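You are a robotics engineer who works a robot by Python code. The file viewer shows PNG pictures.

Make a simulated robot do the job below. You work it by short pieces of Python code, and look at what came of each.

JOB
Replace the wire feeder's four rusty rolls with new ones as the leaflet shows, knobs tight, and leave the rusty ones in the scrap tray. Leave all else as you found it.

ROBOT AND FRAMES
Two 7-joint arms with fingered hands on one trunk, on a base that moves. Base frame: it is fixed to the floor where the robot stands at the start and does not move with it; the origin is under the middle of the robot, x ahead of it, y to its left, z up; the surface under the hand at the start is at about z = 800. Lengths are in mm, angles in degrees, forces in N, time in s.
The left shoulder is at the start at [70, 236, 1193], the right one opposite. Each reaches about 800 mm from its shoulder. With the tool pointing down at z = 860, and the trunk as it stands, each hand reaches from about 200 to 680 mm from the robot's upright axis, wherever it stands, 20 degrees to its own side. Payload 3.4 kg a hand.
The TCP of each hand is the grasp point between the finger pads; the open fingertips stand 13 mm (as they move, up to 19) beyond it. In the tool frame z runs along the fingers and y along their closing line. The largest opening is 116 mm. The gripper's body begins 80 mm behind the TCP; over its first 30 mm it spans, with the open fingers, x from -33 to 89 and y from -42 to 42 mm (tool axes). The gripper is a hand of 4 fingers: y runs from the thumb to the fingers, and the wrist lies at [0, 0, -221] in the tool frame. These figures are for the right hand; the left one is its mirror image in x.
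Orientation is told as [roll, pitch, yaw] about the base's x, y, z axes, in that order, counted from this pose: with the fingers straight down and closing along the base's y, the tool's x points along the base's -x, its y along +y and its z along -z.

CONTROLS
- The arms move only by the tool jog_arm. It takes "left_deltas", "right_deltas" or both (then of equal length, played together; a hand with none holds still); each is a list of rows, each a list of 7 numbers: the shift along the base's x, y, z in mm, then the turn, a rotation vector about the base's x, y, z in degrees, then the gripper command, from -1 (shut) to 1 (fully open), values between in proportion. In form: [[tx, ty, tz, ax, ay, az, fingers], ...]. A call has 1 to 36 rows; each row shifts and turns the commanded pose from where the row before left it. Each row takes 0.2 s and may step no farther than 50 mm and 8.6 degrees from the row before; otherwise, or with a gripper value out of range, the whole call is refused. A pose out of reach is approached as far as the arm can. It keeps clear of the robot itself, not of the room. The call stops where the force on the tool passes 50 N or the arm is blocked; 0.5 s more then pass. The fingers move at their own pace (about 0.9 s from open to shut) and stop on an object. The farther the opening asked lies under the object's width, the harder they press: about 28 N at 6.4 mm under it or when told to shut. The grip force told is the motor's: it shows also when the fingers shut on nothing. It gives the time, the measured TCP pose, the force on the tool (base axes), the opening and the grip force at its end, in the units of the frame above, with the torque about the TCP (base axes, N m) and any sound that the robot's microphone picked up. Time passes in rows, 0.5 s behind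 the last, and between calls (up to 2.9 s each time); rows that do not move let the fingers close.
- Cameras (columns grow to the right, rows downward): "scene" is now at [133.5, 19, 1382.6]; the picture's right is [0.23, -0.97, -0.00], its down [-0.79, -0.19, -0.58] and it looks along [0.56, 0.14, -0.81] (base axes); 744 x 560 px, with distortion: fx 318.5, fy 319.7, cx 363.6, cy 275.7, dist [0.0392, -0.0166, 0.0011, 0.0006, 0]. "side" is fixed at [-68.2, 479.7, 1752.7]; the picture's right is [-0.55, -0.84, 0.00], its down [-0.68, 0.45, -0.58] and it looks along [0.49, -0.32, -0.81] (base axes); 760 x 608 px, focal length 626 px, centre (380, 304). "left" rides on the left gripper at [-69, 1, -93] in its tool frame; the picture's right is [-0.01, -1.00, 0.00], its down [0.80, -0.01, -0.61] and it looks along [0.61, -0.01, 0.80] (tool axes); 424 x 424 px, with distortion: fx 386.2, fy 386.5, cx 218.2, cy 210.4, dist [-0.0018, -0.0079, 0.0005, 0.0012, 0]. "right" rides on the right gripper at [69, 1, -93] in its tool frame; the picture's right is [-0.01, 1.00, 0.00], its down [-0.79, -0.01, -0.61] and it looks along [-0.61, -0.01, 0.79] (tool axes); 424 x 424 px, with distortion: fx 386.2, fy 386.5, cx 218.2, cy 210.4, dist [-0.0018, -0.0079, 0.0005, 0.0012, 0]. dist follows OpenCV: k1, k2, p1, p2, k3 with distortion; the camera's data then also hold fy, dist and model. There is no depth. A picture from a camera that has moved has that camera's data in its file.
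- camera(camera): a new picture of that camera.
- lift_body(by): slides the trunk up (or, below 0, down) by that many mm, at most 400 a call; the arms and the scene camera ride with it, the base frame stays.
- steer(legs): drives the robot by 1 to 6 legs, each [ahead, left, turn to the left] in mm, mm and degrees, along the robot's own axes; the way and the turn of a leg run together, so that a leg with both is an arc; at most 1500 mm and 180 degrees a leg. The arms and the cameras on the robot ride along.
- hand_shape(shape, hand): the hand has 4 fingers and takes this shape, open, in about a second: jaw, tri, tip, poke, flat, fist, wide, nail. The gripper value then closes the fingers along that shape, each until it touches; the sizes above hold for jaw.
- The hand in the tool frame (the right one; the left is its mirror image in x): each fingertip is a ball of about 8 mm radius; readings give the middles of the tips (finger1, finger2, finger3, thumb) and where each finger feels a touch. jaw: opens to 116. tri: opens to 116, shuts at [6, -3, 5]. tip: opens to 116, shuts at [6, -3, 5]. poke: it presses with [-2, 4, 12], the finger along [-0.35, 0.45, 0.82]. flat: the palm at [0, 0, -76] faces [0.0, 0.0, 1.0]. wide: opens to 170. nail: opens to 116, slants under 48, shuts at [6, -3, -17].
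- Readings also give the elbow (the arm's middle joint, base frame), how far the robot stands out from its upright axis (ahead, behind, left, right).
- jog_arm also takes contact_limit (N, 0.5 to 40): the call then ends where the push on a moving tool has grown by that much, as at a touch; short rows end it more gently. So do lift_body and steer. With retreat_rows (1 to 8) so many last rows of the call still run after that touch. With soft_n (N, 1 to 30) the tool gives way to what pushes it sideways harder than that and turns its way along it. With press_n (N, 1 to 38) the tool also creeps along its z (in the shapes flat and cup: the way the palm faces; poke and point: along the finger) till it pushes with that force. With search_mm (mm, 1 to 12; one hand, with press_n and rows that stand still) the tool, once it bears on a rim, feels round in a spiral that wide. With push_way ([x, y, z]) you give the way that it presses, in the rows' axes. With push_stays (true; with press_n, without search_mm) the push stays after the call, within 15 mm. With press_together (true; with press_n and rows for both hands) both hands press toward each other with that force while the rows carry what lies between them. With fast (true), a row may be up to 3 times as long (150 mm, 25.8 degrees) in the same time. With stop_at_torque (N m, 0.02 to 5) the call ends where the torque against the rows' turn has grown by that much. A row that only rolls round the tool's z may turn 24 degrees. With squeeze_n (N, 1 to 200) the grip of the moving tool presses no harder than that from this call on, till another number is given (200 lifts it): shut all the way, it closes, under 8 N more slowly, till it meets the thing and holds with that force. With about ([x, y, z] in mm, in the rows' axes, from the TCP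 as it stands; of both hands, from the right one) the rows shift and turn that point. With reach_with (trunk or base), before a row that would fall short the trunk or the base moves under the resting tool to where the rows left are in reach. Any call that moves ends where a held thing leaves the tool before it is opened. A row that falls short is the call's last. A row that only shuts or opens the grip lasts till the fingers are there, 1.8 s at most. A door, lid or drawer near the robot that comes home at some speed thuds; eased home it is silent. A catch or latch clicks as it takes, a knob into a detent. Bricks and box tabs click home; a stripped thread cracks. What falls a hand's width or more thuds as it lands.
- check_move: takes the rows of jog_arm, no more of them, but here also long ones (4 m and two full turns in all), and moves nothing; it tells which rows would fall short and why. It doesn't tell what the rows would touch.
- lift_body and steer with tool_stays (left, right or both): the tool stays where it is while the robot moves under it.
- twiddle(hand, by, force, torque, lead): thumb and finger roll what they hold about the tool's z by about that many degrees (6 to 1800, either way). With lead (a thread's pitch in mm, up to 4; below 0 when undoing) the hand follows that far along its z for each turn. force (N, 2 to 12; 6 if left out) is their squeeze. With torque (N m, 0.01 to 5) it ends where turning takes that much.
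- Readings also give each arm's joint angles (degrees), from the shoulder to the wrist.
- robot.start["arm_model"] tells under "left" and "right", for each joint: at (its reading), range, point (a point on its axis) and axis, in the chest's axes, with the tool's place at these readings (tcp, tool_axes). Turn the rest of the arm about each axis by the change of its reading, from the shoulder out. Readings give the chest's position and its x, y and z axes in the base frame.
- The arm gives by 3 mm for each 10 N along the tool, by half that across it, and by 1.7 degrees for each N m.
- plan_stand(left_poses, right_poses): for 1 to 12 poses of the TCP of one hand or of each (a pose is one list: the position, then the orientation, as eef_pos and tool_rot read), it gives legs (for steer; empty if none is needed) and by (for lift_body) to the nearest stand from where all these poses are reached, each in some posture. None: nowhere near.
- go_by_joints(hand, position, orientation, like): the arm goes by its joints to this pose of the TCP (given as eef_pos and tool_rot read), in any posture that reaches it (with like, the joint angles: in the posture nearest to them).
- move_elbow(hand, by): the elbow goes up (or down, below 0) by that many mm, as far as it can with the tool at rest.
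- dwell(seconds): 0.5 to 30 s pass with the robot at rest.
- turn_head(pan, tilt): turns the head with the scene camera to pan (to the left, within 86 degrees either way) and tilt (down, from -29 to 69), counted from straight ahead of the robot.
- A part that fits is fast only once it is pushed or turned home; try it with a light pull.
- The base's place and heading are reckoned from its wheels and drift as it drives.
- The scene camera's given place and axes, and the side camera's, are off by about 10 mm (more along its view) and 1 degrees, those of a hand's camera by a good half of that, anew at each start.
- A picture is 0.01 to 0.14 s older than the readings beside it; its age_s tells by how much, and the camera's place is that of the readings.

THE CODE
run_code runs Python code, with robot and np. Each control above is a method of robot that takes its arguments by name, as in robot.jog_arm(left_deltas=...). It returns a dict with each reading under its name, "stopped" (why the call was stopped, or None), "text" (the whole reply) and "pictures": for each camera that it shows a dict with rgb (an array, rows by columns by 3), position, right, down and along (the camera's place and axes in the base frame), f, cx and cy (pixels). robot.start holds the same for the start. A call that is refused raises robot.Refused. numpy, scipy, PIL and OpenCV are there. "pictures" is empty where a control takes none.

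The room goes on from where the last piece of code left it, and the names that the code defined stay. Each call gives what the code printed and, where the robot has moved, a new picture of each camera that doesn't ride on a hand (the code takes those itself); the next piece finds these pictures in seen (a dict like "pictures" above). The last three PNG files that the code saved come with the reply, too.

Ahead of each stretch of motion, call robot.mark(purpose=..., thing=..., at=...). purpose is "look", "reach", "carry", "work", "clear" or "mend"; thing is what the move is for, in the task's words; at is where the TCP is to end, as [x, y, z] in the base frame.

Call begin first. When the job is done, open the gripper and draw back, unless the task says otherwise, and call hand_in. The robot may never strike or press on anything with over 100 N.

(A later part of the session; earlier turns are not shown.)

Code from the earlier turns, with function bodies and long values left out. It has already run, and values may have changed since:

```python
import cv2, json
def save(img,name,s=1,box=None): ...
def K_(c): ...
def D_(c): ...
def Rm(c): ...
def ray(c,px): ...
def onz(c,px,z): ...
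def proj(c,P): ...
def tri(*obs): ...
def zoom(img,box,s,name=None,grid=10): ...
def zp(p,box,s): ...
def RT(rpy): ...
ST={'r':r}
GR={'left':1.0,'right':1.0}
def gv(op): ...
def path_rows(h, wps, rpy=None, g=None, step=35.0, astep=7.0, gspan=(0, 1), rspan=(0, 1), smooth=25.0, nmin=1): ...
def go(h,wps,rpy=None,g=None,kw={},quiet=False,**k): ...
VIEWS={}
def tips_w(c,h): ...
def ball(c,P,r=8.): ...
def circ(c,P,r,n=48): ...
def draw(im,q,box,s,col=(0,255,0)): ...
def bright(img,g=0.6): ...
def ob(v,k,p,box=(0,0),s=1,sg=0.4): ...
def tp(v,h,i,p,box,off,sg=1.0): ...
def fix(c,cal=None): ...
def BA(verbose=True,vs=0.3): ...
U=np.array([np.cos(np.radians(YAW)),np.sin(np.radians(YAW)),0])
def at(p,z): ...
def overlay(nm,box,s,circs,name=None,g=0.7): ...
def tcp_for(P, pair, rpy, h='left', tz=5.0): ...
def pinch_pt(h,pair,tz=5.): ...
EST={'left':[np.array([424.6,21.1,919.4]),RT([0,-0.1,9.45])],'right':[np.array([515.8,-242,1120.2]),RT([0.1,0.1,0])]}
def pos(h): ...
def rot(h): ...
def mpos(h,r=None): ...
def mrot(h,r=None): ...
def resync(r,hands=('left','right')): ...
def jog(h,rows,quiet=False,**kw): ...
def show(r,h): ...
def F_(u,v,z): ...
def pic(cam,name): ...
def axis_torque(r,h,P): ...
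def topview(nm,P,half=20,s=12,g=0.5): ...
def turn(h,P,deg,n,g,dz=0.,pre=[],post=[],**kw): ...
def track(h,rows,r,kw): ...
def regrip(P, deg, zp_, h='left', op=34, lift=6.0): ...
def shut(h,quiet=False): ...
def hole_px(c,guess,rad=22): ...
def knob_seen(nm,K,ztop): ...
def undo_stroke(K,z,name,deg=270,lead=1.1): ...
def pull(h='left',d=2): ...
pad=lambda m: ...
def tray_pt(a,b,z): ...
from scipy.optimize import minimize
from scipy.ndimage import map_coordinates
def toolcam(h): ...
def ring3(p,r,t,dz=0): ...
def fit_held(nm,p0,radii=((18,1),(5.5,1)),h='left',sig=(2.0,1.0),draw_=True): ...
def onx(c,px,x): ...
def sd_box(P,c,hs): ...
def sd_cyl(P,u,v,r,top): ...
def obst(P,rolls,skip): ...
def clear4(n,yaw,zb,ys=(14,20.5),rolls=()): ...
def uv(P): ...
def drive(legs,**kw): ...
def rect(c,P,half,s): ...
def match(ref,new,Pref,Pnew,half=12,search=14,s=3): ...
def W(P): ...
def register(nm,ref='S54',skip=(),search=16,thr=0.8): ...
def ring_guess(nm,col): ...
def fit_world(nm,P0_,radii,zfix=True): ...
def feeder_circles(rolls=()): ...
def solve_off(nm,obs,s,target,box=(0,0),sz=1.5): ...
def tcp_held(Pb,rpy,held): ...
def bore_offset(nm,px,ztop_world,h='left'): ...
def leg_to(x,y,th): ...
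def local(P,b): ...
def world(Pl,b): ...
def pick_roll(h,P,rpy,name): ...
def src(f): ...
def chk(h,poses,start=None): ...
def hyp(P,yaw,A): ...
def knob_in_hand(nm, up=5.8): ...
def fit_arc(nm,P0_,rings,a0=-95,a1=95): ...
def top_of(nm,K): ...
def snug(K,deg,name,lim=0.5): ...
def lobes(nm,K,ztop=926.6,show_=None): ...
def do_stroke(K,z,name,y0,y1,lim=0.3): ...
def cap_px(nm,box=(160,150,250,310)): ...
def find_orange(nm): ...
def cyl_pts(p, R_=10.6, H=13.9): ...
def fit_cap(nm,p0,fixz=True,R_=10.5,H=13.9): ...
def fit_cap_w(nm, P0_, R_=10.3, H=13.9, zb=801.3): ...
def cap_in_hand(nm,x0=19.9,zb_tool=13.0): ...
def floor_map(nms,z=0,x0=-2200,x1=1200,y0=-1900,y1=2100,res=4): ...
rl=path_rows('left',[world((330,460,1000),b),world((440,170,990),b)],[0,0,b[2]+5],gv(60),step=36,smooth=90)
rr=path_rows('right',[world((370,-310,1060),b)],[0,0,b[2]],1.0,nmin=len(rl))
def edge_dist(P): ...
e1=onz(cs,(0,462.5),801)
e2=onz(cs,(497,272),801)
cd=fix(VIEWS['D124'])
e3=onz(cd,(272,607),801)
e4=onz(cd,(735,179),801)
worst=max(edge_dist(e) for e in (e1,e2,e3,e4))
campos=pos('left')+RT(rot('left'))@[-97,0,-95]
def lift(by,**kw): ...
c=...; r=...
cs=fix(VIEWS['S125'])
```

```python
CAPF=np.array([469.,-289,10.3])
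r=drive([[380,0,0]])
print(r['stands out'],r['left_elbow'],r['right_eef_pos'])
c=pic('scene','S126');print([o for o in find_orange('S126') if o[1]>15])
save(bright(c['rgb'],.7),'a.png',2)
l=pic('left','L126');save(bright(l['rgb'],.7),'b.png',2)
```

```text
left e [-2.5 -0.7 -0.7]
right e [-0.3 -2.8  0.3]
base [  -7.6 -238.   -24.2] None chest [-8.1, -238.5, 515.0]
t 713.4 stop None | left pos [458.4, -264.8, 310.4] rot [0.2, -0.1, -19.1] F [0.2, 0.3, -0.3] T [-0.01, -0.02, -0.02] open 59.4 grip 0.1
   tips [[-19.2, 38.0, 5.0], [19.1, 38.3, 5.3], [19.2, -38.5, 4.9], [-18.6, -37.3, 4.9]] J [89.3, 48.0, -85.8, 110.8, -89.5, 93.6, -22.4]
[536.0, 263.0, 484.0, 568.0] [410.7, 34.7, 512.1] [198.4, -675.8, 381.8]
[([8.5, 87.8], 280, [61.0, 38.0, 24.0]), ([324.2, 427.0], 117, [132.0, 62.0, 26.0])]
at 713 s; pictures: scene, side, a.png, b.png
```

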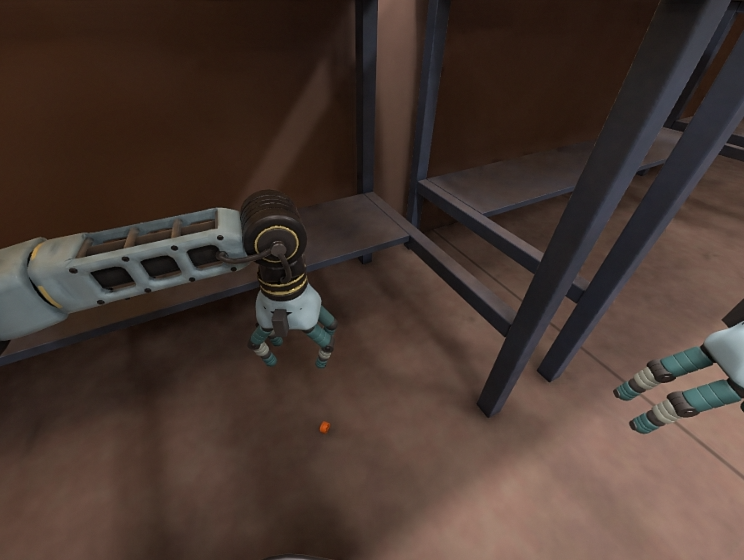

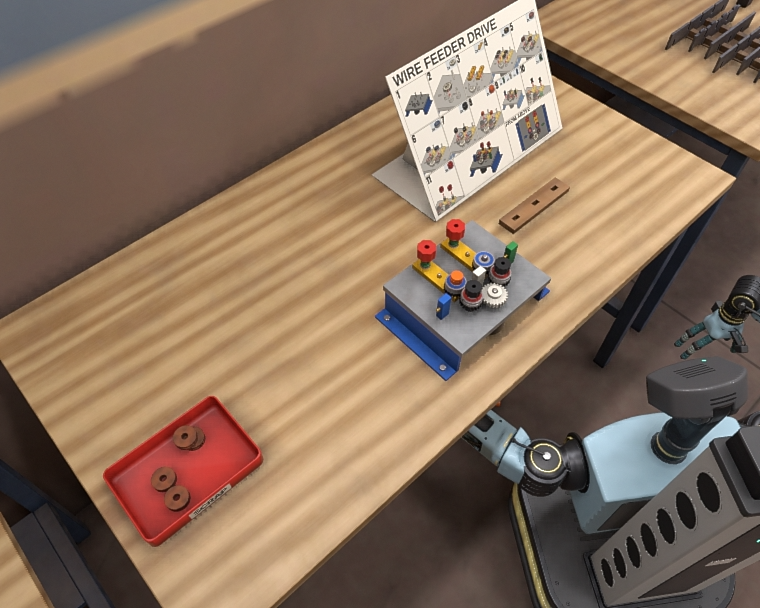

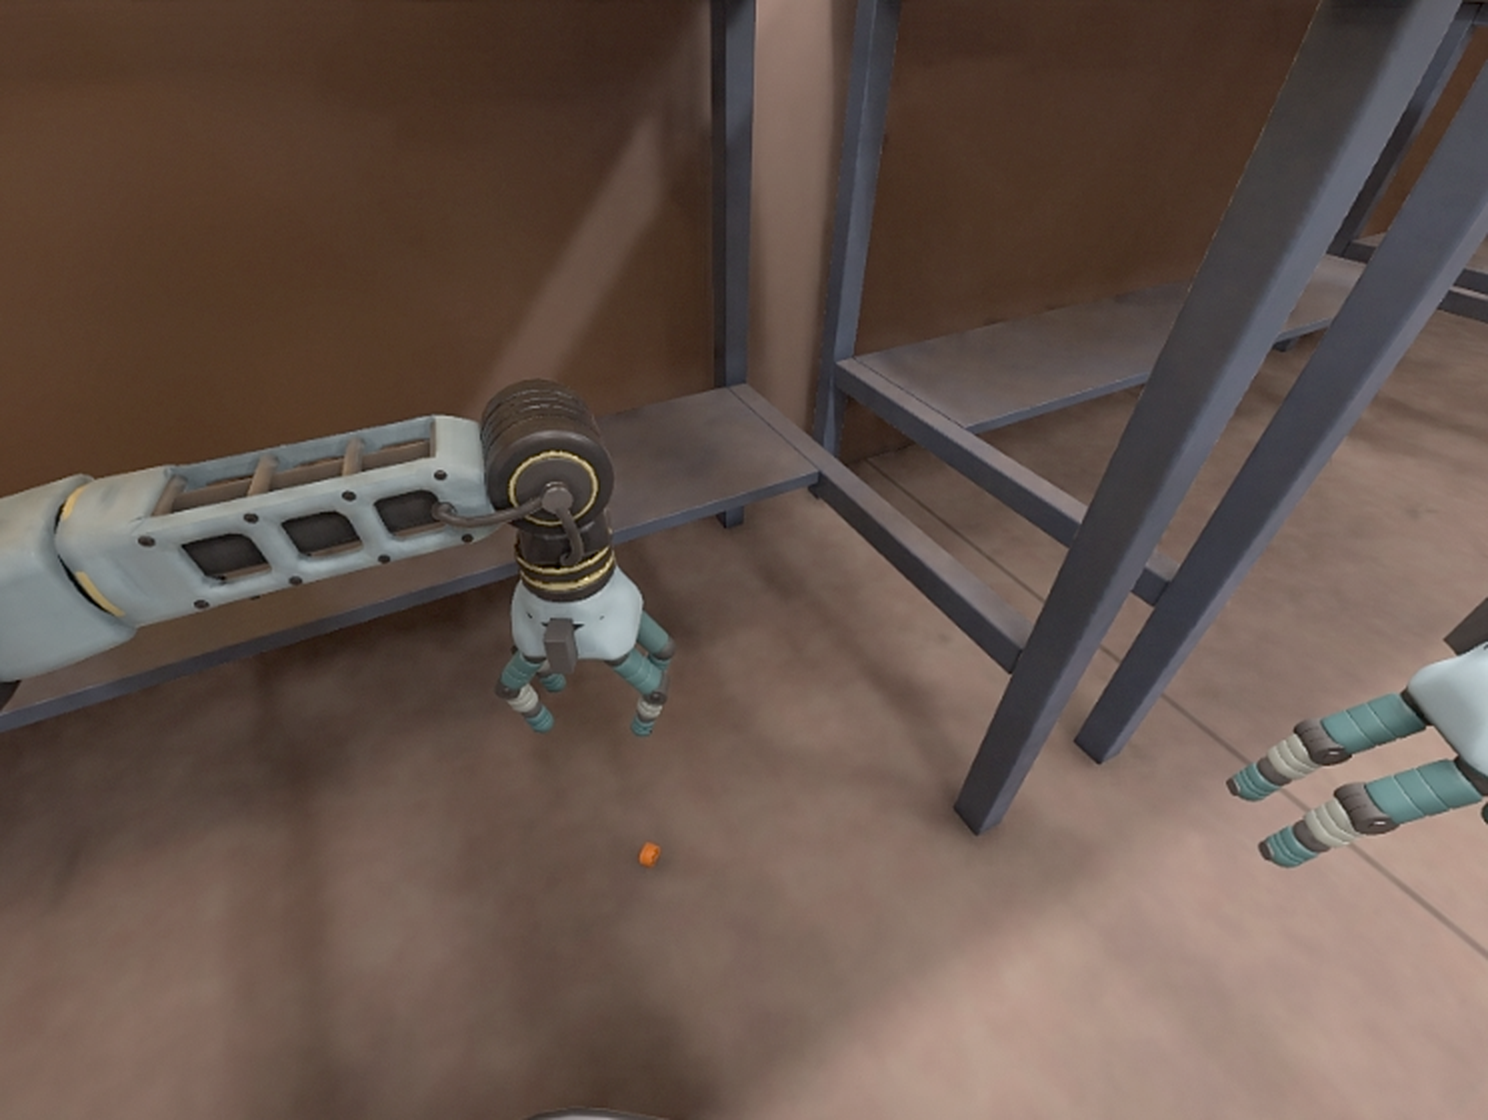

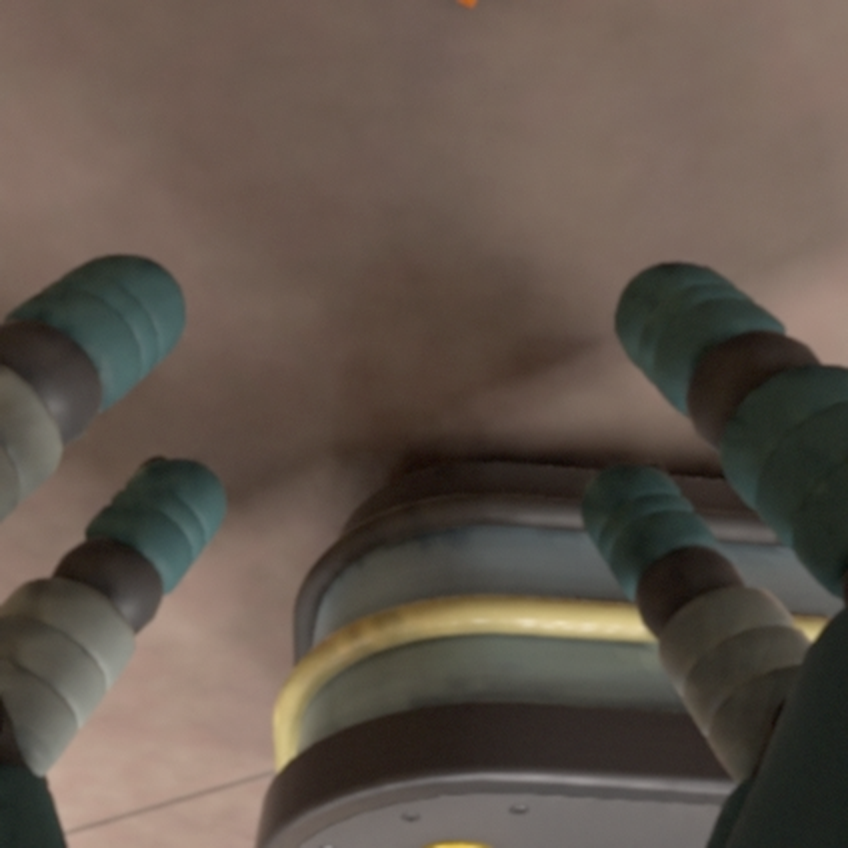

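```python
def cap_rims(Cn,n,R_=10.4,H=13.9,k=40):
    n=np.array(n,float);n/=np.linalg.norm(n);a=np.cross(n,[0.01,0.02,1]) if abs(n[2])<.9 else np.cross(n,[1,0,0]);a/=np.linalg.norm(a);b=np.cross(n,a)
    t=np.linspace(0,2*np.pi,k)[:,None];ring=np.cos(t)*a+np.sin(t)*b
    return Cn+n*H/2+R_*ring,Cn-n*H/2+R_*ring,Cn+n*H/2+5.3*ring
def orange_soft(img):
    f=img.astype(np.float32)+2;return np.clip(((f[...,0]-f[...,2])/(f[...,0]+f[...,2])-0.22)/0.25,0,1)
def fit_lying(nm,C0,psi0,half=12,ss=6,zc=10.4):
    c=fix(VIEWS[nm]);q0=proj(c,C0)[0].round().astype(int);x0,y0=q0-half
    M=orange_soft(VIEWS[nm]['rgb'])[y0:y0+2*half,x0:x0+2*half]
    def ren(x):
        A,B,_=cap_rims(np.r_[x[:2],zc],[np.cos(np.radians(x[2])),np.sin(np.radians(x[2])),0])
        q=(proj(c,np.vstack([A,B]))-[x0,y0]+.5)*ss-.5;im=np.zeros((2*half*ss,)*2,np.uint8)
        cv2.fillConvexPoly(im,cv2.convexHull(np.round(q*16).astype(np.int32)),255,cv2.LINE_AA,4)
        return cv2.GaussianBlur(cv2.resize(im,None,fx=1/ss,fy=1/ss,interpolation=cv2.INTER_AREA).astype(np.float32)/255,(0,0),.6)
    f=lambda x:((ren(x)-M)**2).sum()
    s_=min((minimize(f,q,method='Nelder-Mead',options=dict(initial_simplex=np.vstack([q,q+np.diag([2,2,10])]),xatol=.05,fatol=1e-4)) for q in (np.r_[C0[:2],psi0+d] for d in (-20,0,20))),key=lambda s:s.fun)
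    x=s_.x;box=(x0,y0,x0+2*half,y0+2*half);s=max(2,int(300/half));im=zoom(bright(VIEWS[nm]['rgb'],.7),box,s,grid=0)
    for A in cap_rims(np.r_[x[:2],zc],[np.cos(np.radians(x[2])),np.sin(np.radians(x[2])),0]): draw(im,proj(c,A),box,s)
    print(nm,x,s_.fun);return x,im
C0=onz(fix(VIEWS['S126']),(324.3,427.2),10.4)
x,i1=fit_lying('S126',C0,-135);x2,i2=fit_lying('S125',np.array([470.3,-288.4,10.4]),-135)
print('left cam says',onz(fix(VIEWS['L126']),(233,-4),10))
save(np.hstack([i1,i2]),'a.png')
```

```text
S126 [ 472.4 -286.3 -192.3] 18.347312927246094
S125 [ 469.6 -287.6 -189.8] 7.789820671081543
left cam says [ 464.5 -284.8   10. ]
at 713 s; pictures: a.png
```

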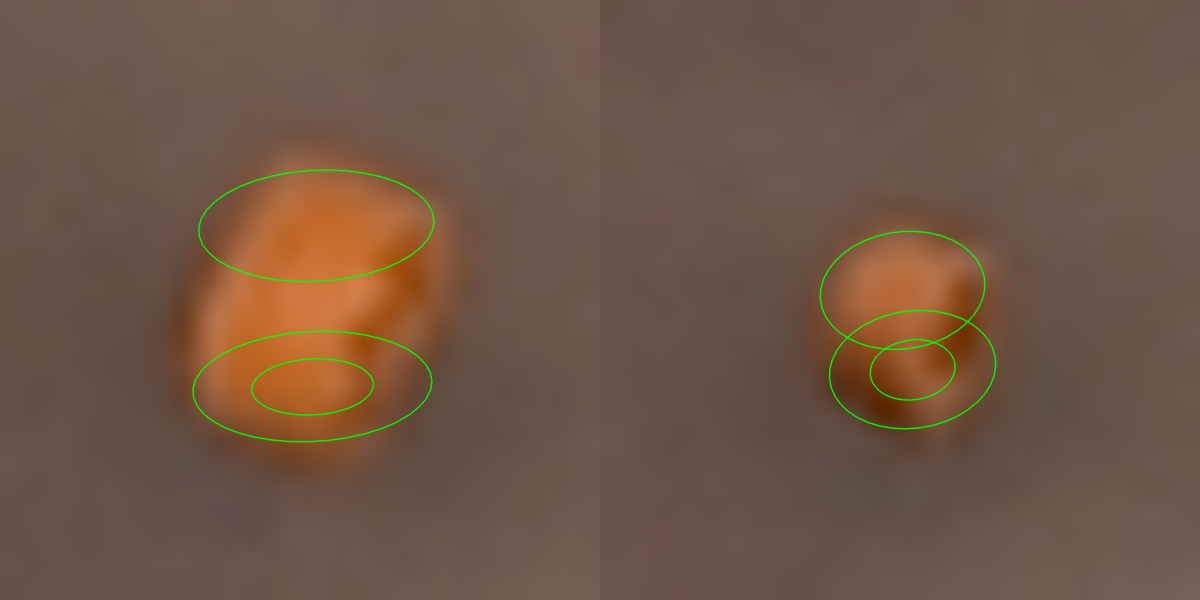

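```python
CAPF=np.array([469.,-286,10.4]);rpy=[0,0,47]
Ph=tcp_for(at(CAPF,52),19,rpy)
r=chk('left',[(Ph,rpy),(at(Ph,12),rpy)])
if 'every row is in reach' in r['text']:
    r=go('left',[at(Ph,130),Ph],rpy,gv(32),step=28,smooth=40)
    print(r['left_elbow'],r['trunk travel left (down, up)'])
    l=pic('left','L127');save(zoom(bright(l['rgb'],.7),(100,80,310,290),5),'a.png')
```

```text
every row is in reach
left fingertips at the last pose, as now bent (base frame): [[466.0, -234.0, 7.0], [440.0, -262.0, 7.0], [496.0, -314.0, 7.0], [522.0, -286.0, 7.0]]
t 716.4 stop None | left pos [481.2, -273.9, 56.8] rot [-0.1, 0.0, 47.0] F [0.4, -0.1, -0.7] T [-0.01, 0.04, -0.02] open 32.7 grip 0.0
   tips [[-19.2, 24.4, 3.9], [18.7, 24.8, 4.5], [18.9, -24.4, 5.5], [-18.5, -23.6, 5.5]] J [63.4, 36.5, -96.0, 85.6, -111.1, 67.3, 35.4]
   err [-0.8 -1.8 -0.2] est [ 481.8 -272.6   57. ]
[398.5, -6.7, 405.4] [-21.0, 919.0]
at 716 s; pictures: scene, side, a.png
```

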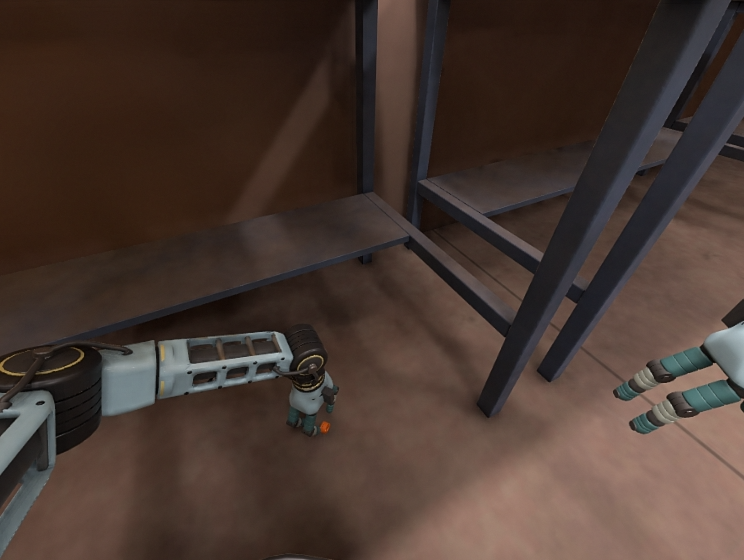

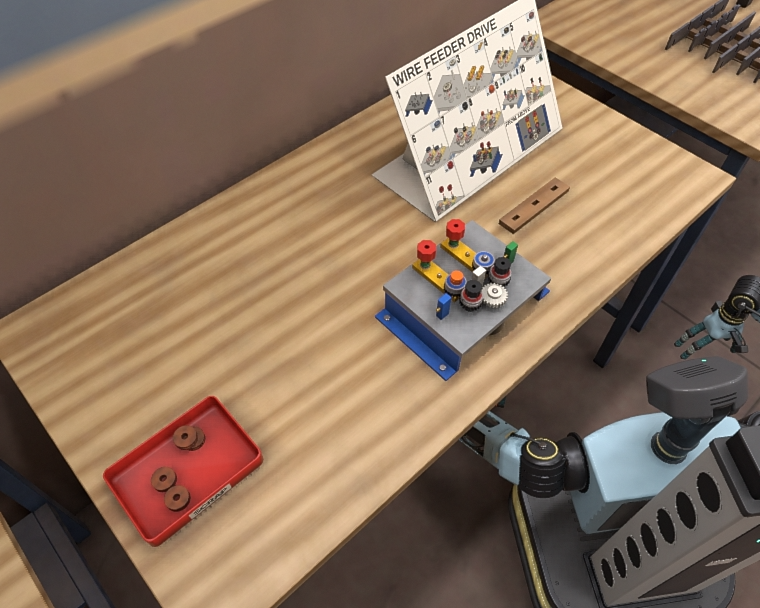

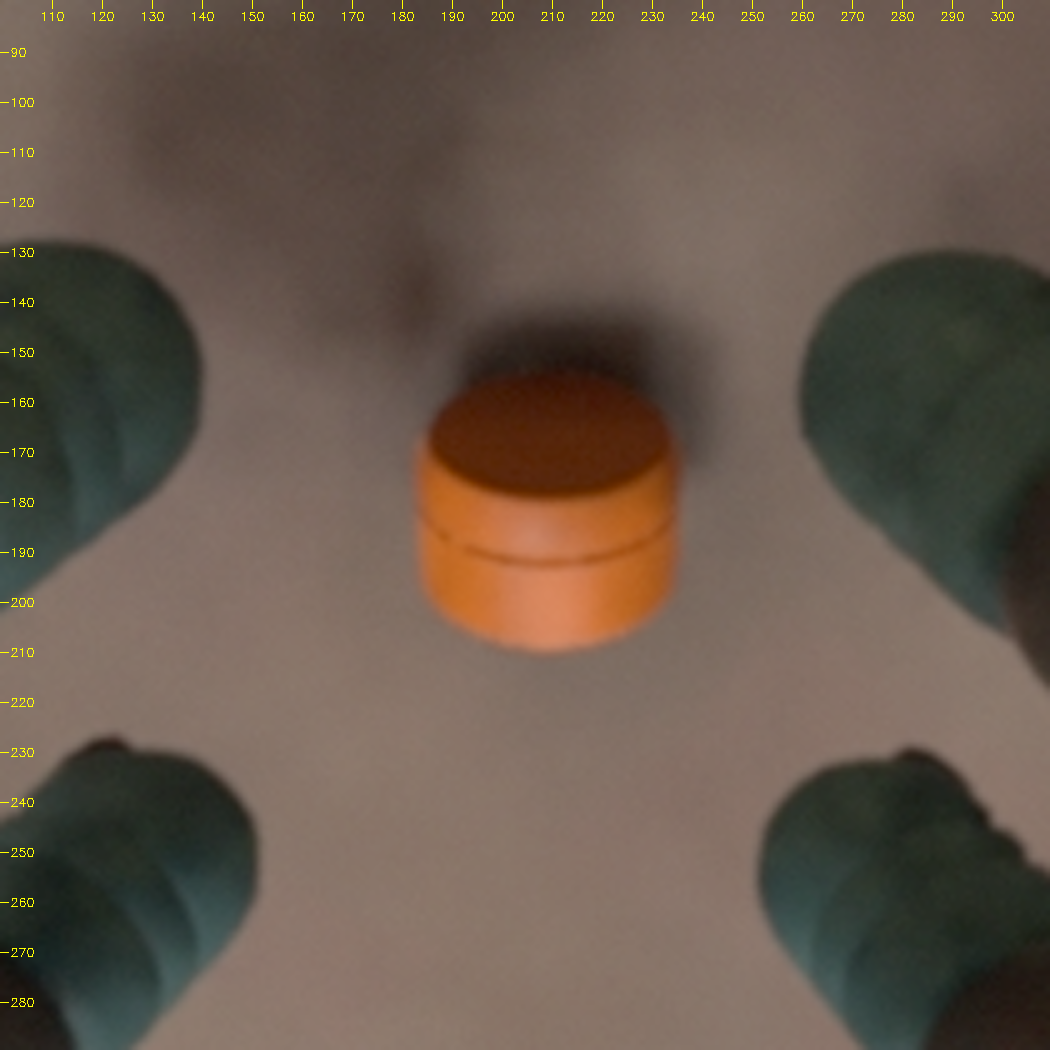

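```python
def fit_side(nm,x0,zc=10.5,R_=10.5,H=13.9,free_z=False,frame='world'):
    # lying cap, closed end toward the camera; edge fit. x=(x,y,psi[,z])
    c=fix(VIEWS[nm]) if frame=='world' else toolcam('left');img=VIEWS[nm]['rgb'].astype(np.float32);up=np.array([0,0,1. if frame=='world' else -1.])
    def arcs(x,dr):
        n=np.array([np.cos(np.radians(x[2])),np.sin(np.radians(x[2])),0]);a=np.cross(n,up);Cn=np.r_[x[:2],x[3] if free_z else zc]
        ring=lambda t:np.sin(np.radians(t))[:,None]*a+np.cos(np.radians(t))[:,None]*up
        t=np.linspace(-55,55,24)
        return [Cn-n*H/2+(R_-.7+dr)*ring(t),Cn-n*H/2+(R_-.6+dr)*ring(t+180),Cn+n*(H/2-.3)+(R_-.1+dr)*ring(t)]
    x=np.array(x0,float)
    for sg in (2.5,1.0):
        B=np.log(cv2.GaussianBlur(img,(0,0),sg)+8);B=B-B.mean(2,keepdims=True)*.6
        def sc(x):
            s=0
            for A,Bq in zip(arcs(x,.3),arcs(x,-.3)):
                a=proj(c,A);b=proj(c,Bq)
                d=sum((map_coordinates(B[...,k],a.T[::-1],order=1)-map_coordinates(B[...,k],b.T[::-1],order=1))**2 for k in range(3))
                s+=np.mean(np.sqrt(np.sqrt(d+1e-6)))
            return -s
        st=np.diag([.6,.6,3,.6][:len(x)])
        starts=[x+np.r_[dx,dy,0,0][:len(x)] for dx in (-1.5,0,1.5) for dy in (-1.5,0,1.5)] if sg>1.5 else [x]
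        x=min((minimize(sc,q,method='Nelder-Mead',options=dict(initial_simplex=np.vstack([q,q+st]),xatol=.02,fatol=1e-5)) for q in starts),key=lambda s:s.fun).x
    q0=proj(c,np.r_[x[:2],x[3] if free_z else zc])[0].astype(int);box=(q0[0]-70,q0[1]-60,q0[0]+70,q0[1]+60)
    im=zoom(bright(VIEWS[nm]['rgb'],.6),box,4,grid=0)
    for A in arcs(x,0): draw(im,proj(c,A),box,4)
    print(nm,x.round(2).tolist());return x,im
C0=onz(fix(VIEWS['L127']),(209,181),10.5)
x,i1=fit_side('L127',[C0[0],C0[1],-133])
save(i1,'a.png')
assert abs(x[2]+133)<10 and np.linalg.norm(x[:2]-C0[:2])<2.5
rpy=[0,0,float(x[2]+180)];CAPF=np.r_[x[:2],10.5]
Pg=tcp_for(CAPF,20,rpy)
r=go('left',[at(Pg,34),at(Pg,22)],rpy,step=12,smooth=6,quiet=True)
r=jog('left',[[0,0,-1.3,0,0,0,GR['left']]]*10,contact_limit=2)
pic('left','L128');zt=pos('left')[2]
x2,i2=fit_side('L128',[20,0,0],zc=13.2-10.5,frame='tool')
save(np.hstack([i1,i2]),'a.png')
```

```text
L127 [471.4, -286.42, -132.74]
t 720.5 stop stopped in row 8 (left hand): the force on the tool changed by as much as was asked; the commanded pose now lies on the row's line, as far along as the tool got | left pos [484.5, -272.9, 13.1] rot [0.2, -0.1, 47.3] F [0.2, 0.0, 0.5] T [0.01, -0.02, 0.0] open 33.1 grip 0.0
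   tips [[-19.2, 24.4, 3.9], [19.9, 24.0, 4.8], [19.1, -23.6, 4.4], [-18.5, -23.6, 5.5]] J [59.3, 32.0, -96.7, 76.2, -112.0, 62.6, 32.7]
   > left_touch: [-, -, [18.8, -25.8, 14.0], [-18.2, -26.5, 13.9]]
   > stopped in row 8 (left hand): the force on the tool changed by as much as was asked; the commanded pose now lies on the row's line, as far along as the tool got
   err [-0.6 -0.9  3.9] est [ 484.9 -272.2   13.1]
L128 [19.38, 0.96, 0.57]
at 721 s; pictures: scene, side, a.png
```

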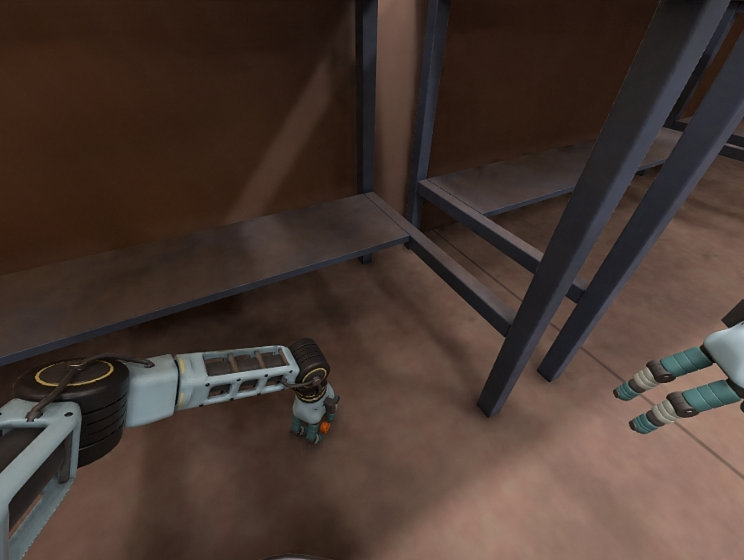

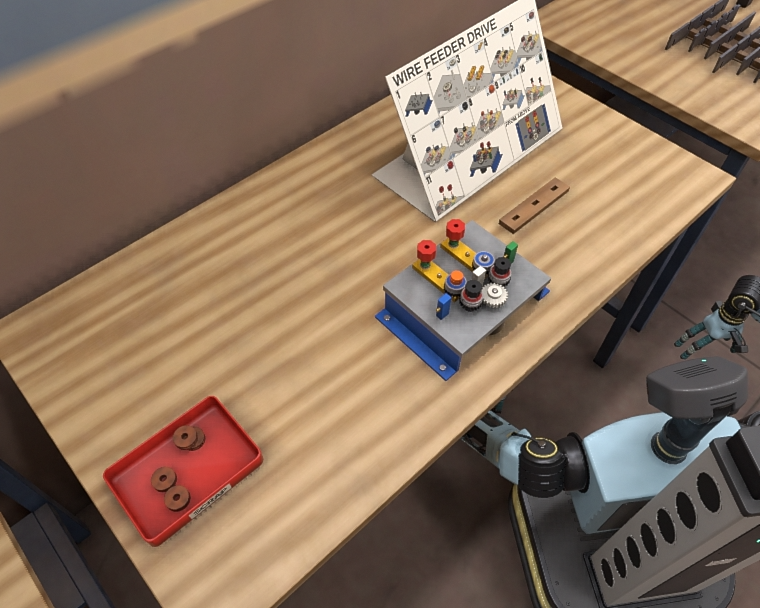

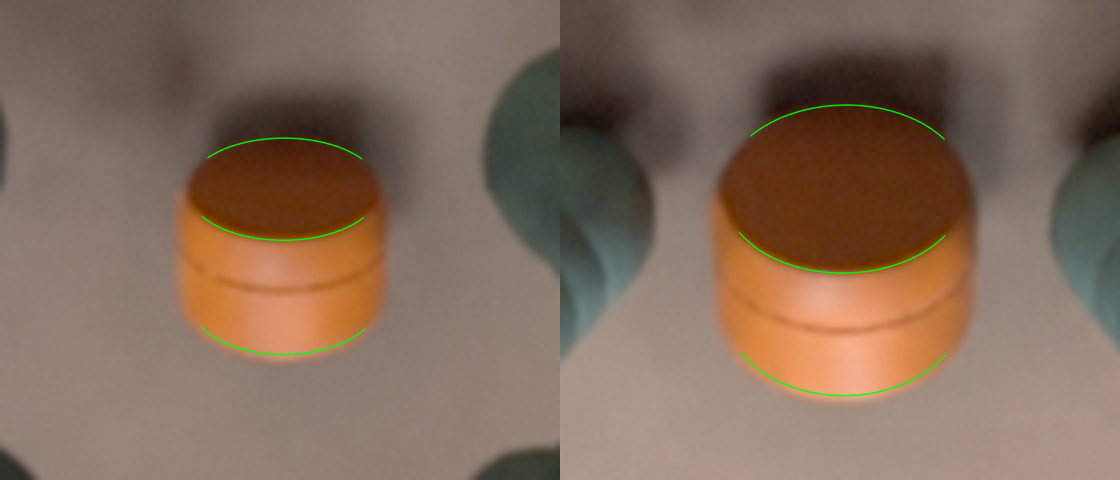

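```python
Rw=RT(rot('left'));d=Rw@[0,0.9,0]+[0,0,2.2]
r=jog('left',[[*d,0,0,0,GR['left']]])
pic('left','L129')
def side_z(nm,x0=19.4):
    x,im=fit_side(nm,[x0,0,0],zc=5.0,frame='tool')
    o=toolcam('left')['position'];k=(x[0]-o[0])/(5.0-o[2]);zz=5.0-(x[0]-x0)/k
    print('   if x is unchanged, axis at tool z %.2f'%zz);return x,im
x,i1=side_z('L129')
save(i1,'a.png')
```

```text
t 721.1 stop None | left pos [483.0, -271.9, 15.5] rot [0.3, -0.1, 47.3] F [-0.1, 0.2, -0.5] T [0.02, -0.02, -0.01] open 33.1 grip 0.1
   tips [[-19.2, 24.4, 3.9], [19.9, 24.0, 4.8], [19.1, -23.6, 4.4], [-18.5, -23.6, 5.5]] J [59.5, 32.5, -96.7, 77.1, -112.1, 62.9, 32.9]
   err [-1.3 -0.3  0.2] est [ 483.9 -271.7   15.4]
L129 [19.59, -0.28, 0.17]
   if x is unchanged, axis at tool z 4.81
at 721 s; pictures: scene, side, a.png
```

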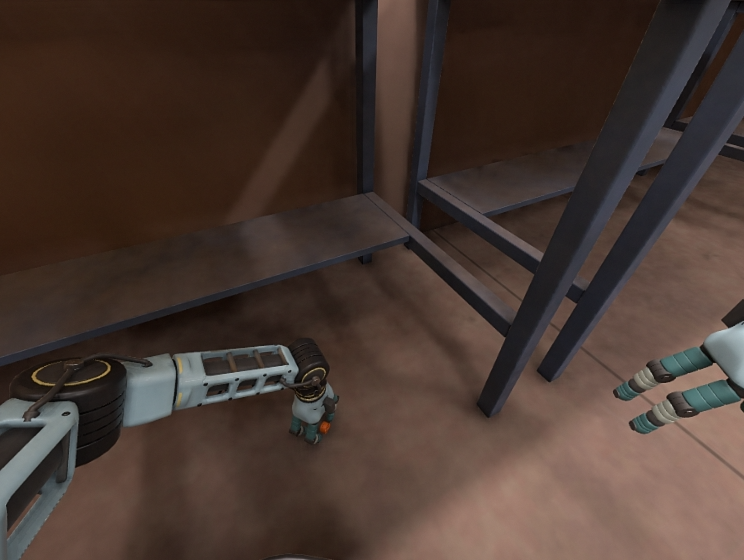

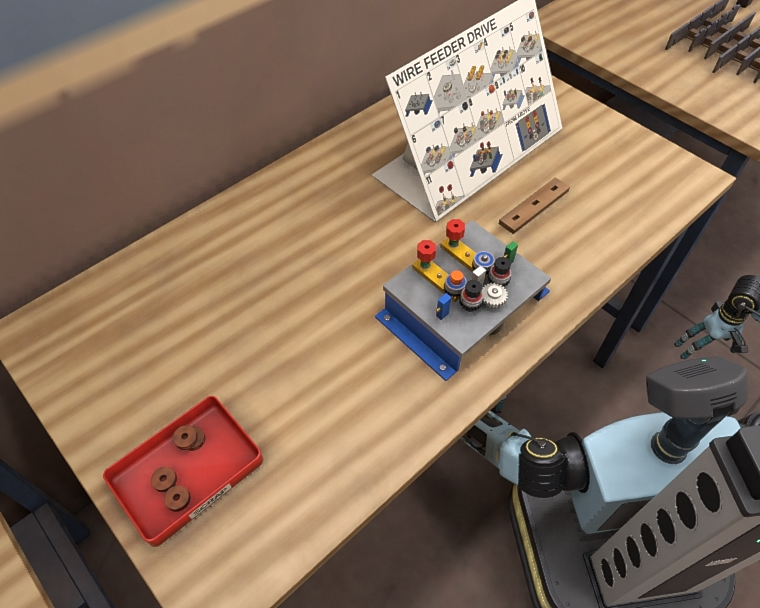

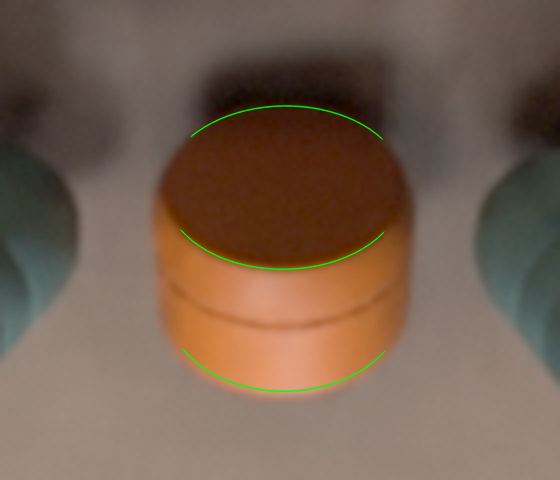

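```python
r=jog('left',[[0,0,0,0,0,0,-1]]*2,squeeze_n=3)
pic('left','L130');x,i1=side_z('L130',19.6)
assert r['left_gripper_force']>2 and 'left_touch' in r
r=jog('left',[[0,0,4,0,0,0,-1]]+[[0,0,7,0,0,0,-1]]*3)
pic('left','L131');x,i2=side_z('L131',19.6)
save(np.hstack([i1,i2]),'a.png')
```

```text
t 723.3 stop None | left pos [483.0, -271.9, 15.5] rot [0.3, 0.0, 47.3] F [0.9, 0.5, 0.0] T [0.0, 0.04, -0.03] open 2.1 grip 3.3
   tips [[-19.5, 7.4, 5.0], [18.7, 17.8, 4.4], [19.3, -17.0, 4.9], [-19.3, -4.8, 5.8]] J [59.5, 32.5, -96.7, 77.1, -112.0, 62.9, 32.9]
   > left_mean force: [-0.03, 0.12, 0.03]
   > left_touch: [-, [17.6, 12.3, 5.0], [17.3, -9.9, 4.9], -]
   > right_mean force: [-0.16, 0.12, -0.01]
   err [-0.9 -0.2  0.1] est [ 483.7 -271.7   15.4]
L130 [19.51, 1.0, 0.58]
   if x is unchanged, axis at tool z 5.09
t 724.6 stop None | left pos [483.1, -273.8, 42.4] rot [0.2, -0.1, 47.3] F [-0.4, 0.0, -0.5] T [0.0, 0.01, 0.01] open 2.8 grip 3.5
   tips [[-19.5, 7.4, 5.0], [18.7, 17.8, 4.4], [19.3, -17.0, 4.9], [-19.3, -4.8, 5.8]] J [61.7, 34.9, -95.9, 82.1, -111.6, 65.9, 34.5]
   > left_touch: [-, [17.8, 11.8, 5.6], [17.0, -9.7, 4.7], -]
   err [-0.6 -2.1  2. ] est [ 483.6 -272.3   40.9]
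L131 [19.76, 1.02, 0.44]
   if x is unchanged, axis at tool z 4.84
at 725 s; pictures: scene, side, a.png
```

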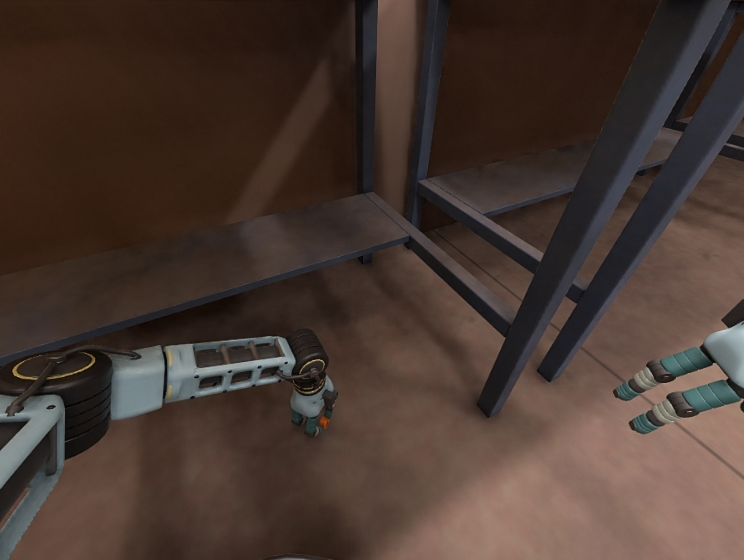

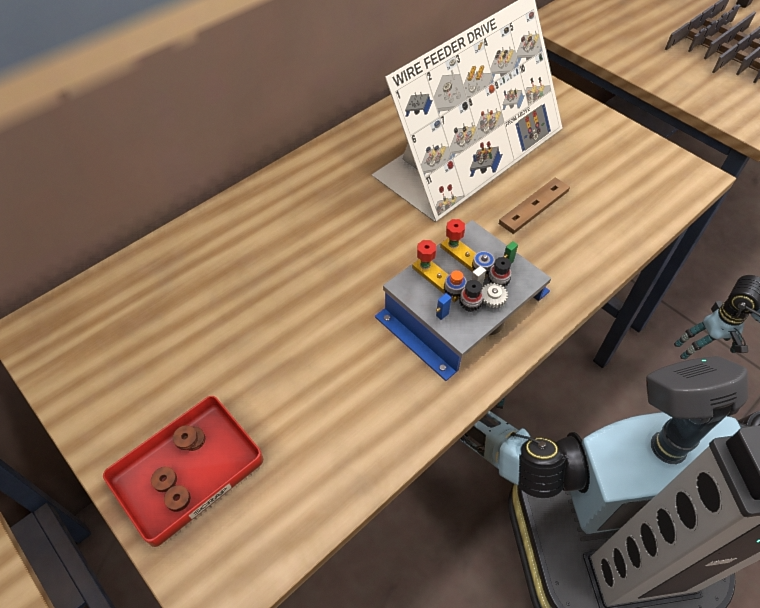

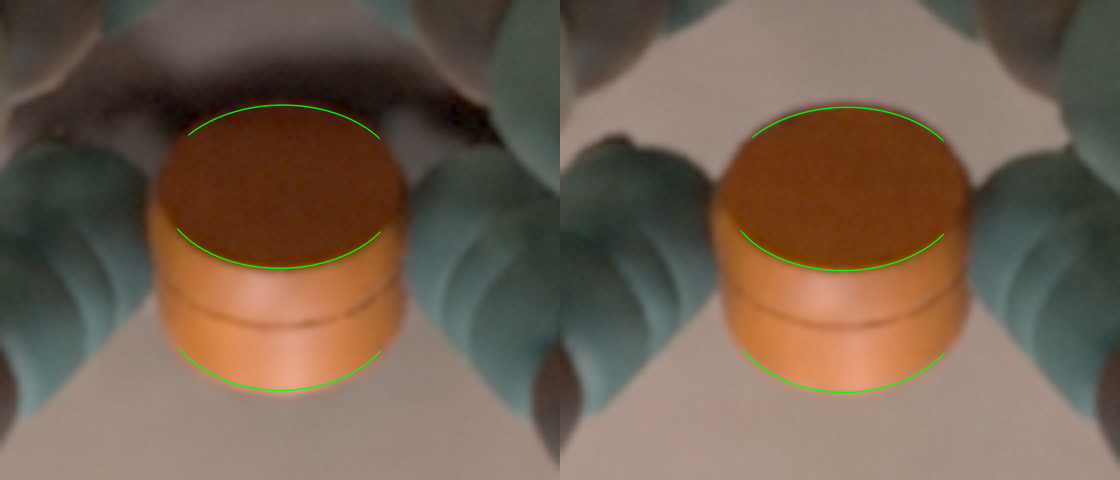

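```python
robot.mark(purpose='mend',thing='bring the right orange cap back up to the table',at=[530,225,825])
r=drive([[-385,0,0]])
pic('left','L132');x,i2=side_z('L132',19.6)
save(i2,'a.png')
Bn=np.array(ST['r']['robot x, y, heading'],float);A0=(0,0,0)
def hyp2(P,rpy_): return (world(local(P,A0),Bn)-[0,0,680],[rpy_[0],rpy_[1],rpy_[2]+Bn[2]])
for Pp,yw in (((520,230),-15),((560,230),-15),((500,200),-30)):
    ps=[(world((430,170,310),Bn),[0,0,Bn[2]+20])]
    for z,b_ in ((900,-40),(812,-70),(812,-35),(810,0)): ps.append(hyp2(tcp_for(at(Pp,z),19,[0,b_,yw]),[0,b_,yw]))
    print(Pp,yw);chk('left',ps)
```

```text
left e [ 0.5 -2.7  0.3]
right e [-2.8 -0.4 -1. ]
base [-362.9  -85.8  -23.8] None chest [-364.2, -84.4, 515.3]
t 727.0 stop None | left pos [129.0, -119.3, 41.2] rot [0.3, 0.0, 47.3] F [0.6, 0.0, 0.3] T [0.01, 0.0, 0.01] open 2.8 grip 3.0
   tips [[-19.5, 7.4, 5.0], [18.7, 17.8, 4.4], [19.3, -17.0, 4.9], [-19.3, -4.8, 5.8]] J [61.7, 34.8, -95.9, 81.9, -111.5, 65.9, 34.4]
   > left_touch: [-, [17.6, 12.2, 5.8], [17.4, -9.5, 5.5], -]
L132 [19.76, 1.0, 0.12]
   if x is unchanged, axis at tool z 4.84
(520, 230) -15
left hand would fall short: row 3 (row 3: joint 5 at its end (1 is at the shoulder); short by 52.0 mm and 18.0 degrees; another posture of the arm reaches the last pose; with reach_with the robot looks for a place from which the rows are in reach)
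left fingertips at the last pose, as now bent (base frame): [[239.0, -105.0, 131.0], [217.0, -73.0, 131.0], [195.0, -100.0, 131.0], [232.0, -114.0, 131.0]]
(560, 230) -15
every row is in reach
left fingertips at the last pose, as now bent (base frame): [[276.0, -121.0, 131.0], [253.0, -89.0, 131.0], [231.0, -116.0, 131.0], [269.0, -131.0, 131.0]]
(500, 200) -30
every row is in reach
left fingertips at the last pose, as now bent (base frame): [[203.0, -133.0, 131.0], [190.0, -96.0, 131.0], [161.0, -116.0, 131.0], [193.0, -140.0, 131.0]]
at 727 s; pictures: scene, side, a.png
```

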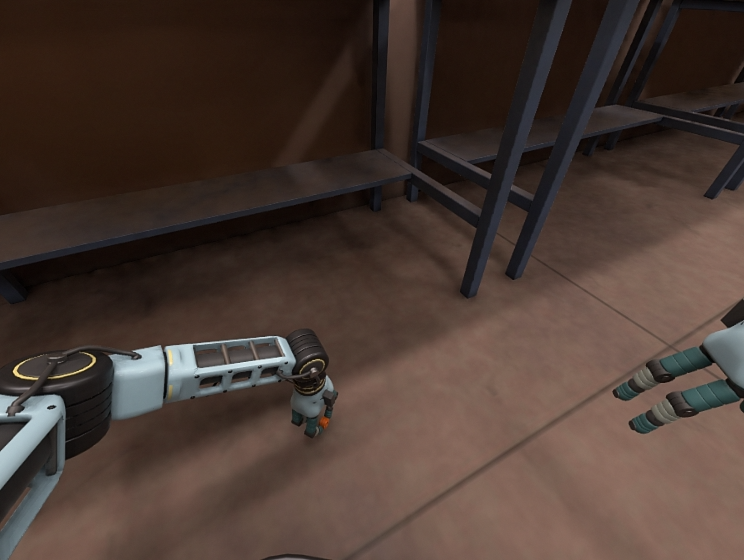

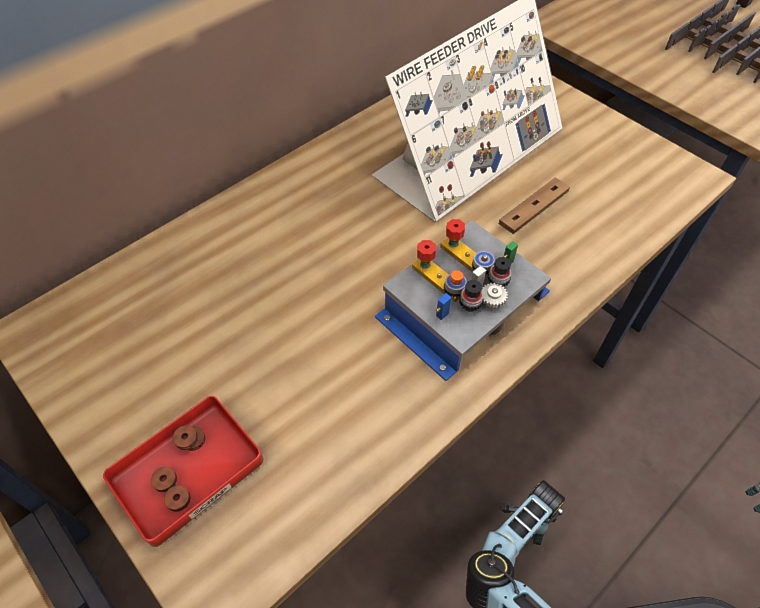

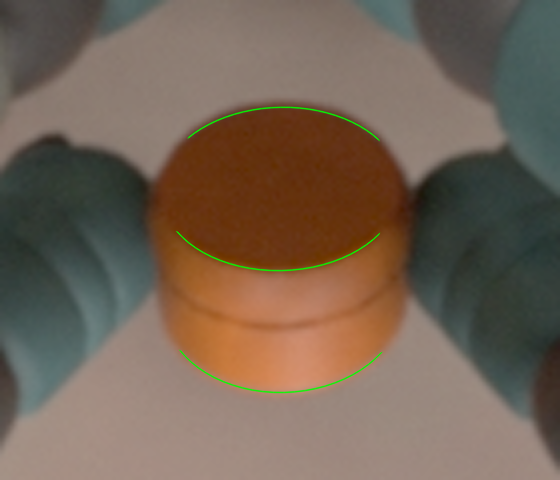

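```python
r=go('left',[world((425,170,312),Bn)],[0,0,Bn[2]+5],step=34)
campos=pos('left')+RT(rot('left'))@[-97,0,-95];cc=edge_dist(campos);ec=edge_dist(np.array(r['left_elbow']))-72;print(cc,ec)
pic('left','L133');x,i2=side_z('L133',19.6)
assert cc>35 and ec>35 and abs(x[0]-19.7)<1.2
r=lift(340)
if not r['stopped']: r=lift(340)
pic('left','L134');x,i2=side_z('L134',19.6)
save(i2,'a.png')
```

```text
t 729.8 stop None | left pos [93.7, -102.3, 313.1] rot [0.4, -0.2, -18.9] F [-0.7, -0.3, 0.2] T [0.0, -0.01, 0.02] open 2.8 grip 3.3
   tips [[-19.5, 7.4, 5.0], [18.7, 17.8, 4.4], [18.6, -15.7, 4.9], [-19.3, -4.8, 5.8]] J [88.0, 50.2, -84.4, 114.4, -89.9, 94.3, -20.9]
   > left_touch: [-, [17.6, 10.9, 4.8], [18.1, -10.6, 4.0], -]
   err [-0.9 -0.5  1.1] est [  94.3 -101.9  312.3]
64.2554397367398 72.50349896035965
L133 [19.39, 0.63, -2.14]
   if x is unchanged, axis at tool z 5.21
left [-0.1 -0.2  0.2]
right [-0.4 -0.2 -0.1]
None [-362.0, 578.0] [-361.9, -84.2, 852.9]
t 734.4 stop None | left pos [94.2, -102.1, 652.5] rot [0.3, -0.2, -18.9] F [-0.1, -0.3, 0.5] T [-0.02, 0.0, -0.03] open 2.8 grip 3.2
   tips [[-19.5, 7.4, 5.0], [18.7, 17.8, 4.4], [18.6, -15.7, 4.9], [-19.3, -4.8, 5.8]] J [89.0, 50.2, -84.8, 114.3, -89.1, 94.4, -20.8]
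   > left_touch: [-, [17.4, 10.8, 4.7], [18.2, -9.4, 3.8], -]
left [ 0.8 -0.5  0.9]
right [ 0.4 -0.1 -1. ]
None [-702.0, 238.0] [-362.1, -84.7, 1194.3]
t 738.7 stop None | left pos [95.1, -102.5, 993.3] rot [0.3, -0.2, -18.9] F [-0.2, -0.4, -1.1] T [-0.01, 0.02, 0.01] open 2.8 grip 2.9
   tips [[-19.5, 7.4, 5.0], [18.7, 17.8, 4.4], [18.6, -15.7, 4.9], [-19.3, -4.8, 5.8]] J [88.7, 50.3, -85.1, 114.5, -89.4, 94.1, -20.8]
   > left_touch: [-, [17.8, 11.4, 5.1], [17.6, -9.4, 4.2], -]
L134 [19.3, 0.92, -0.01]
   if x is unchanged, axis at tool z 5.30
at 739 s; pictures: scene, side, a.png
```

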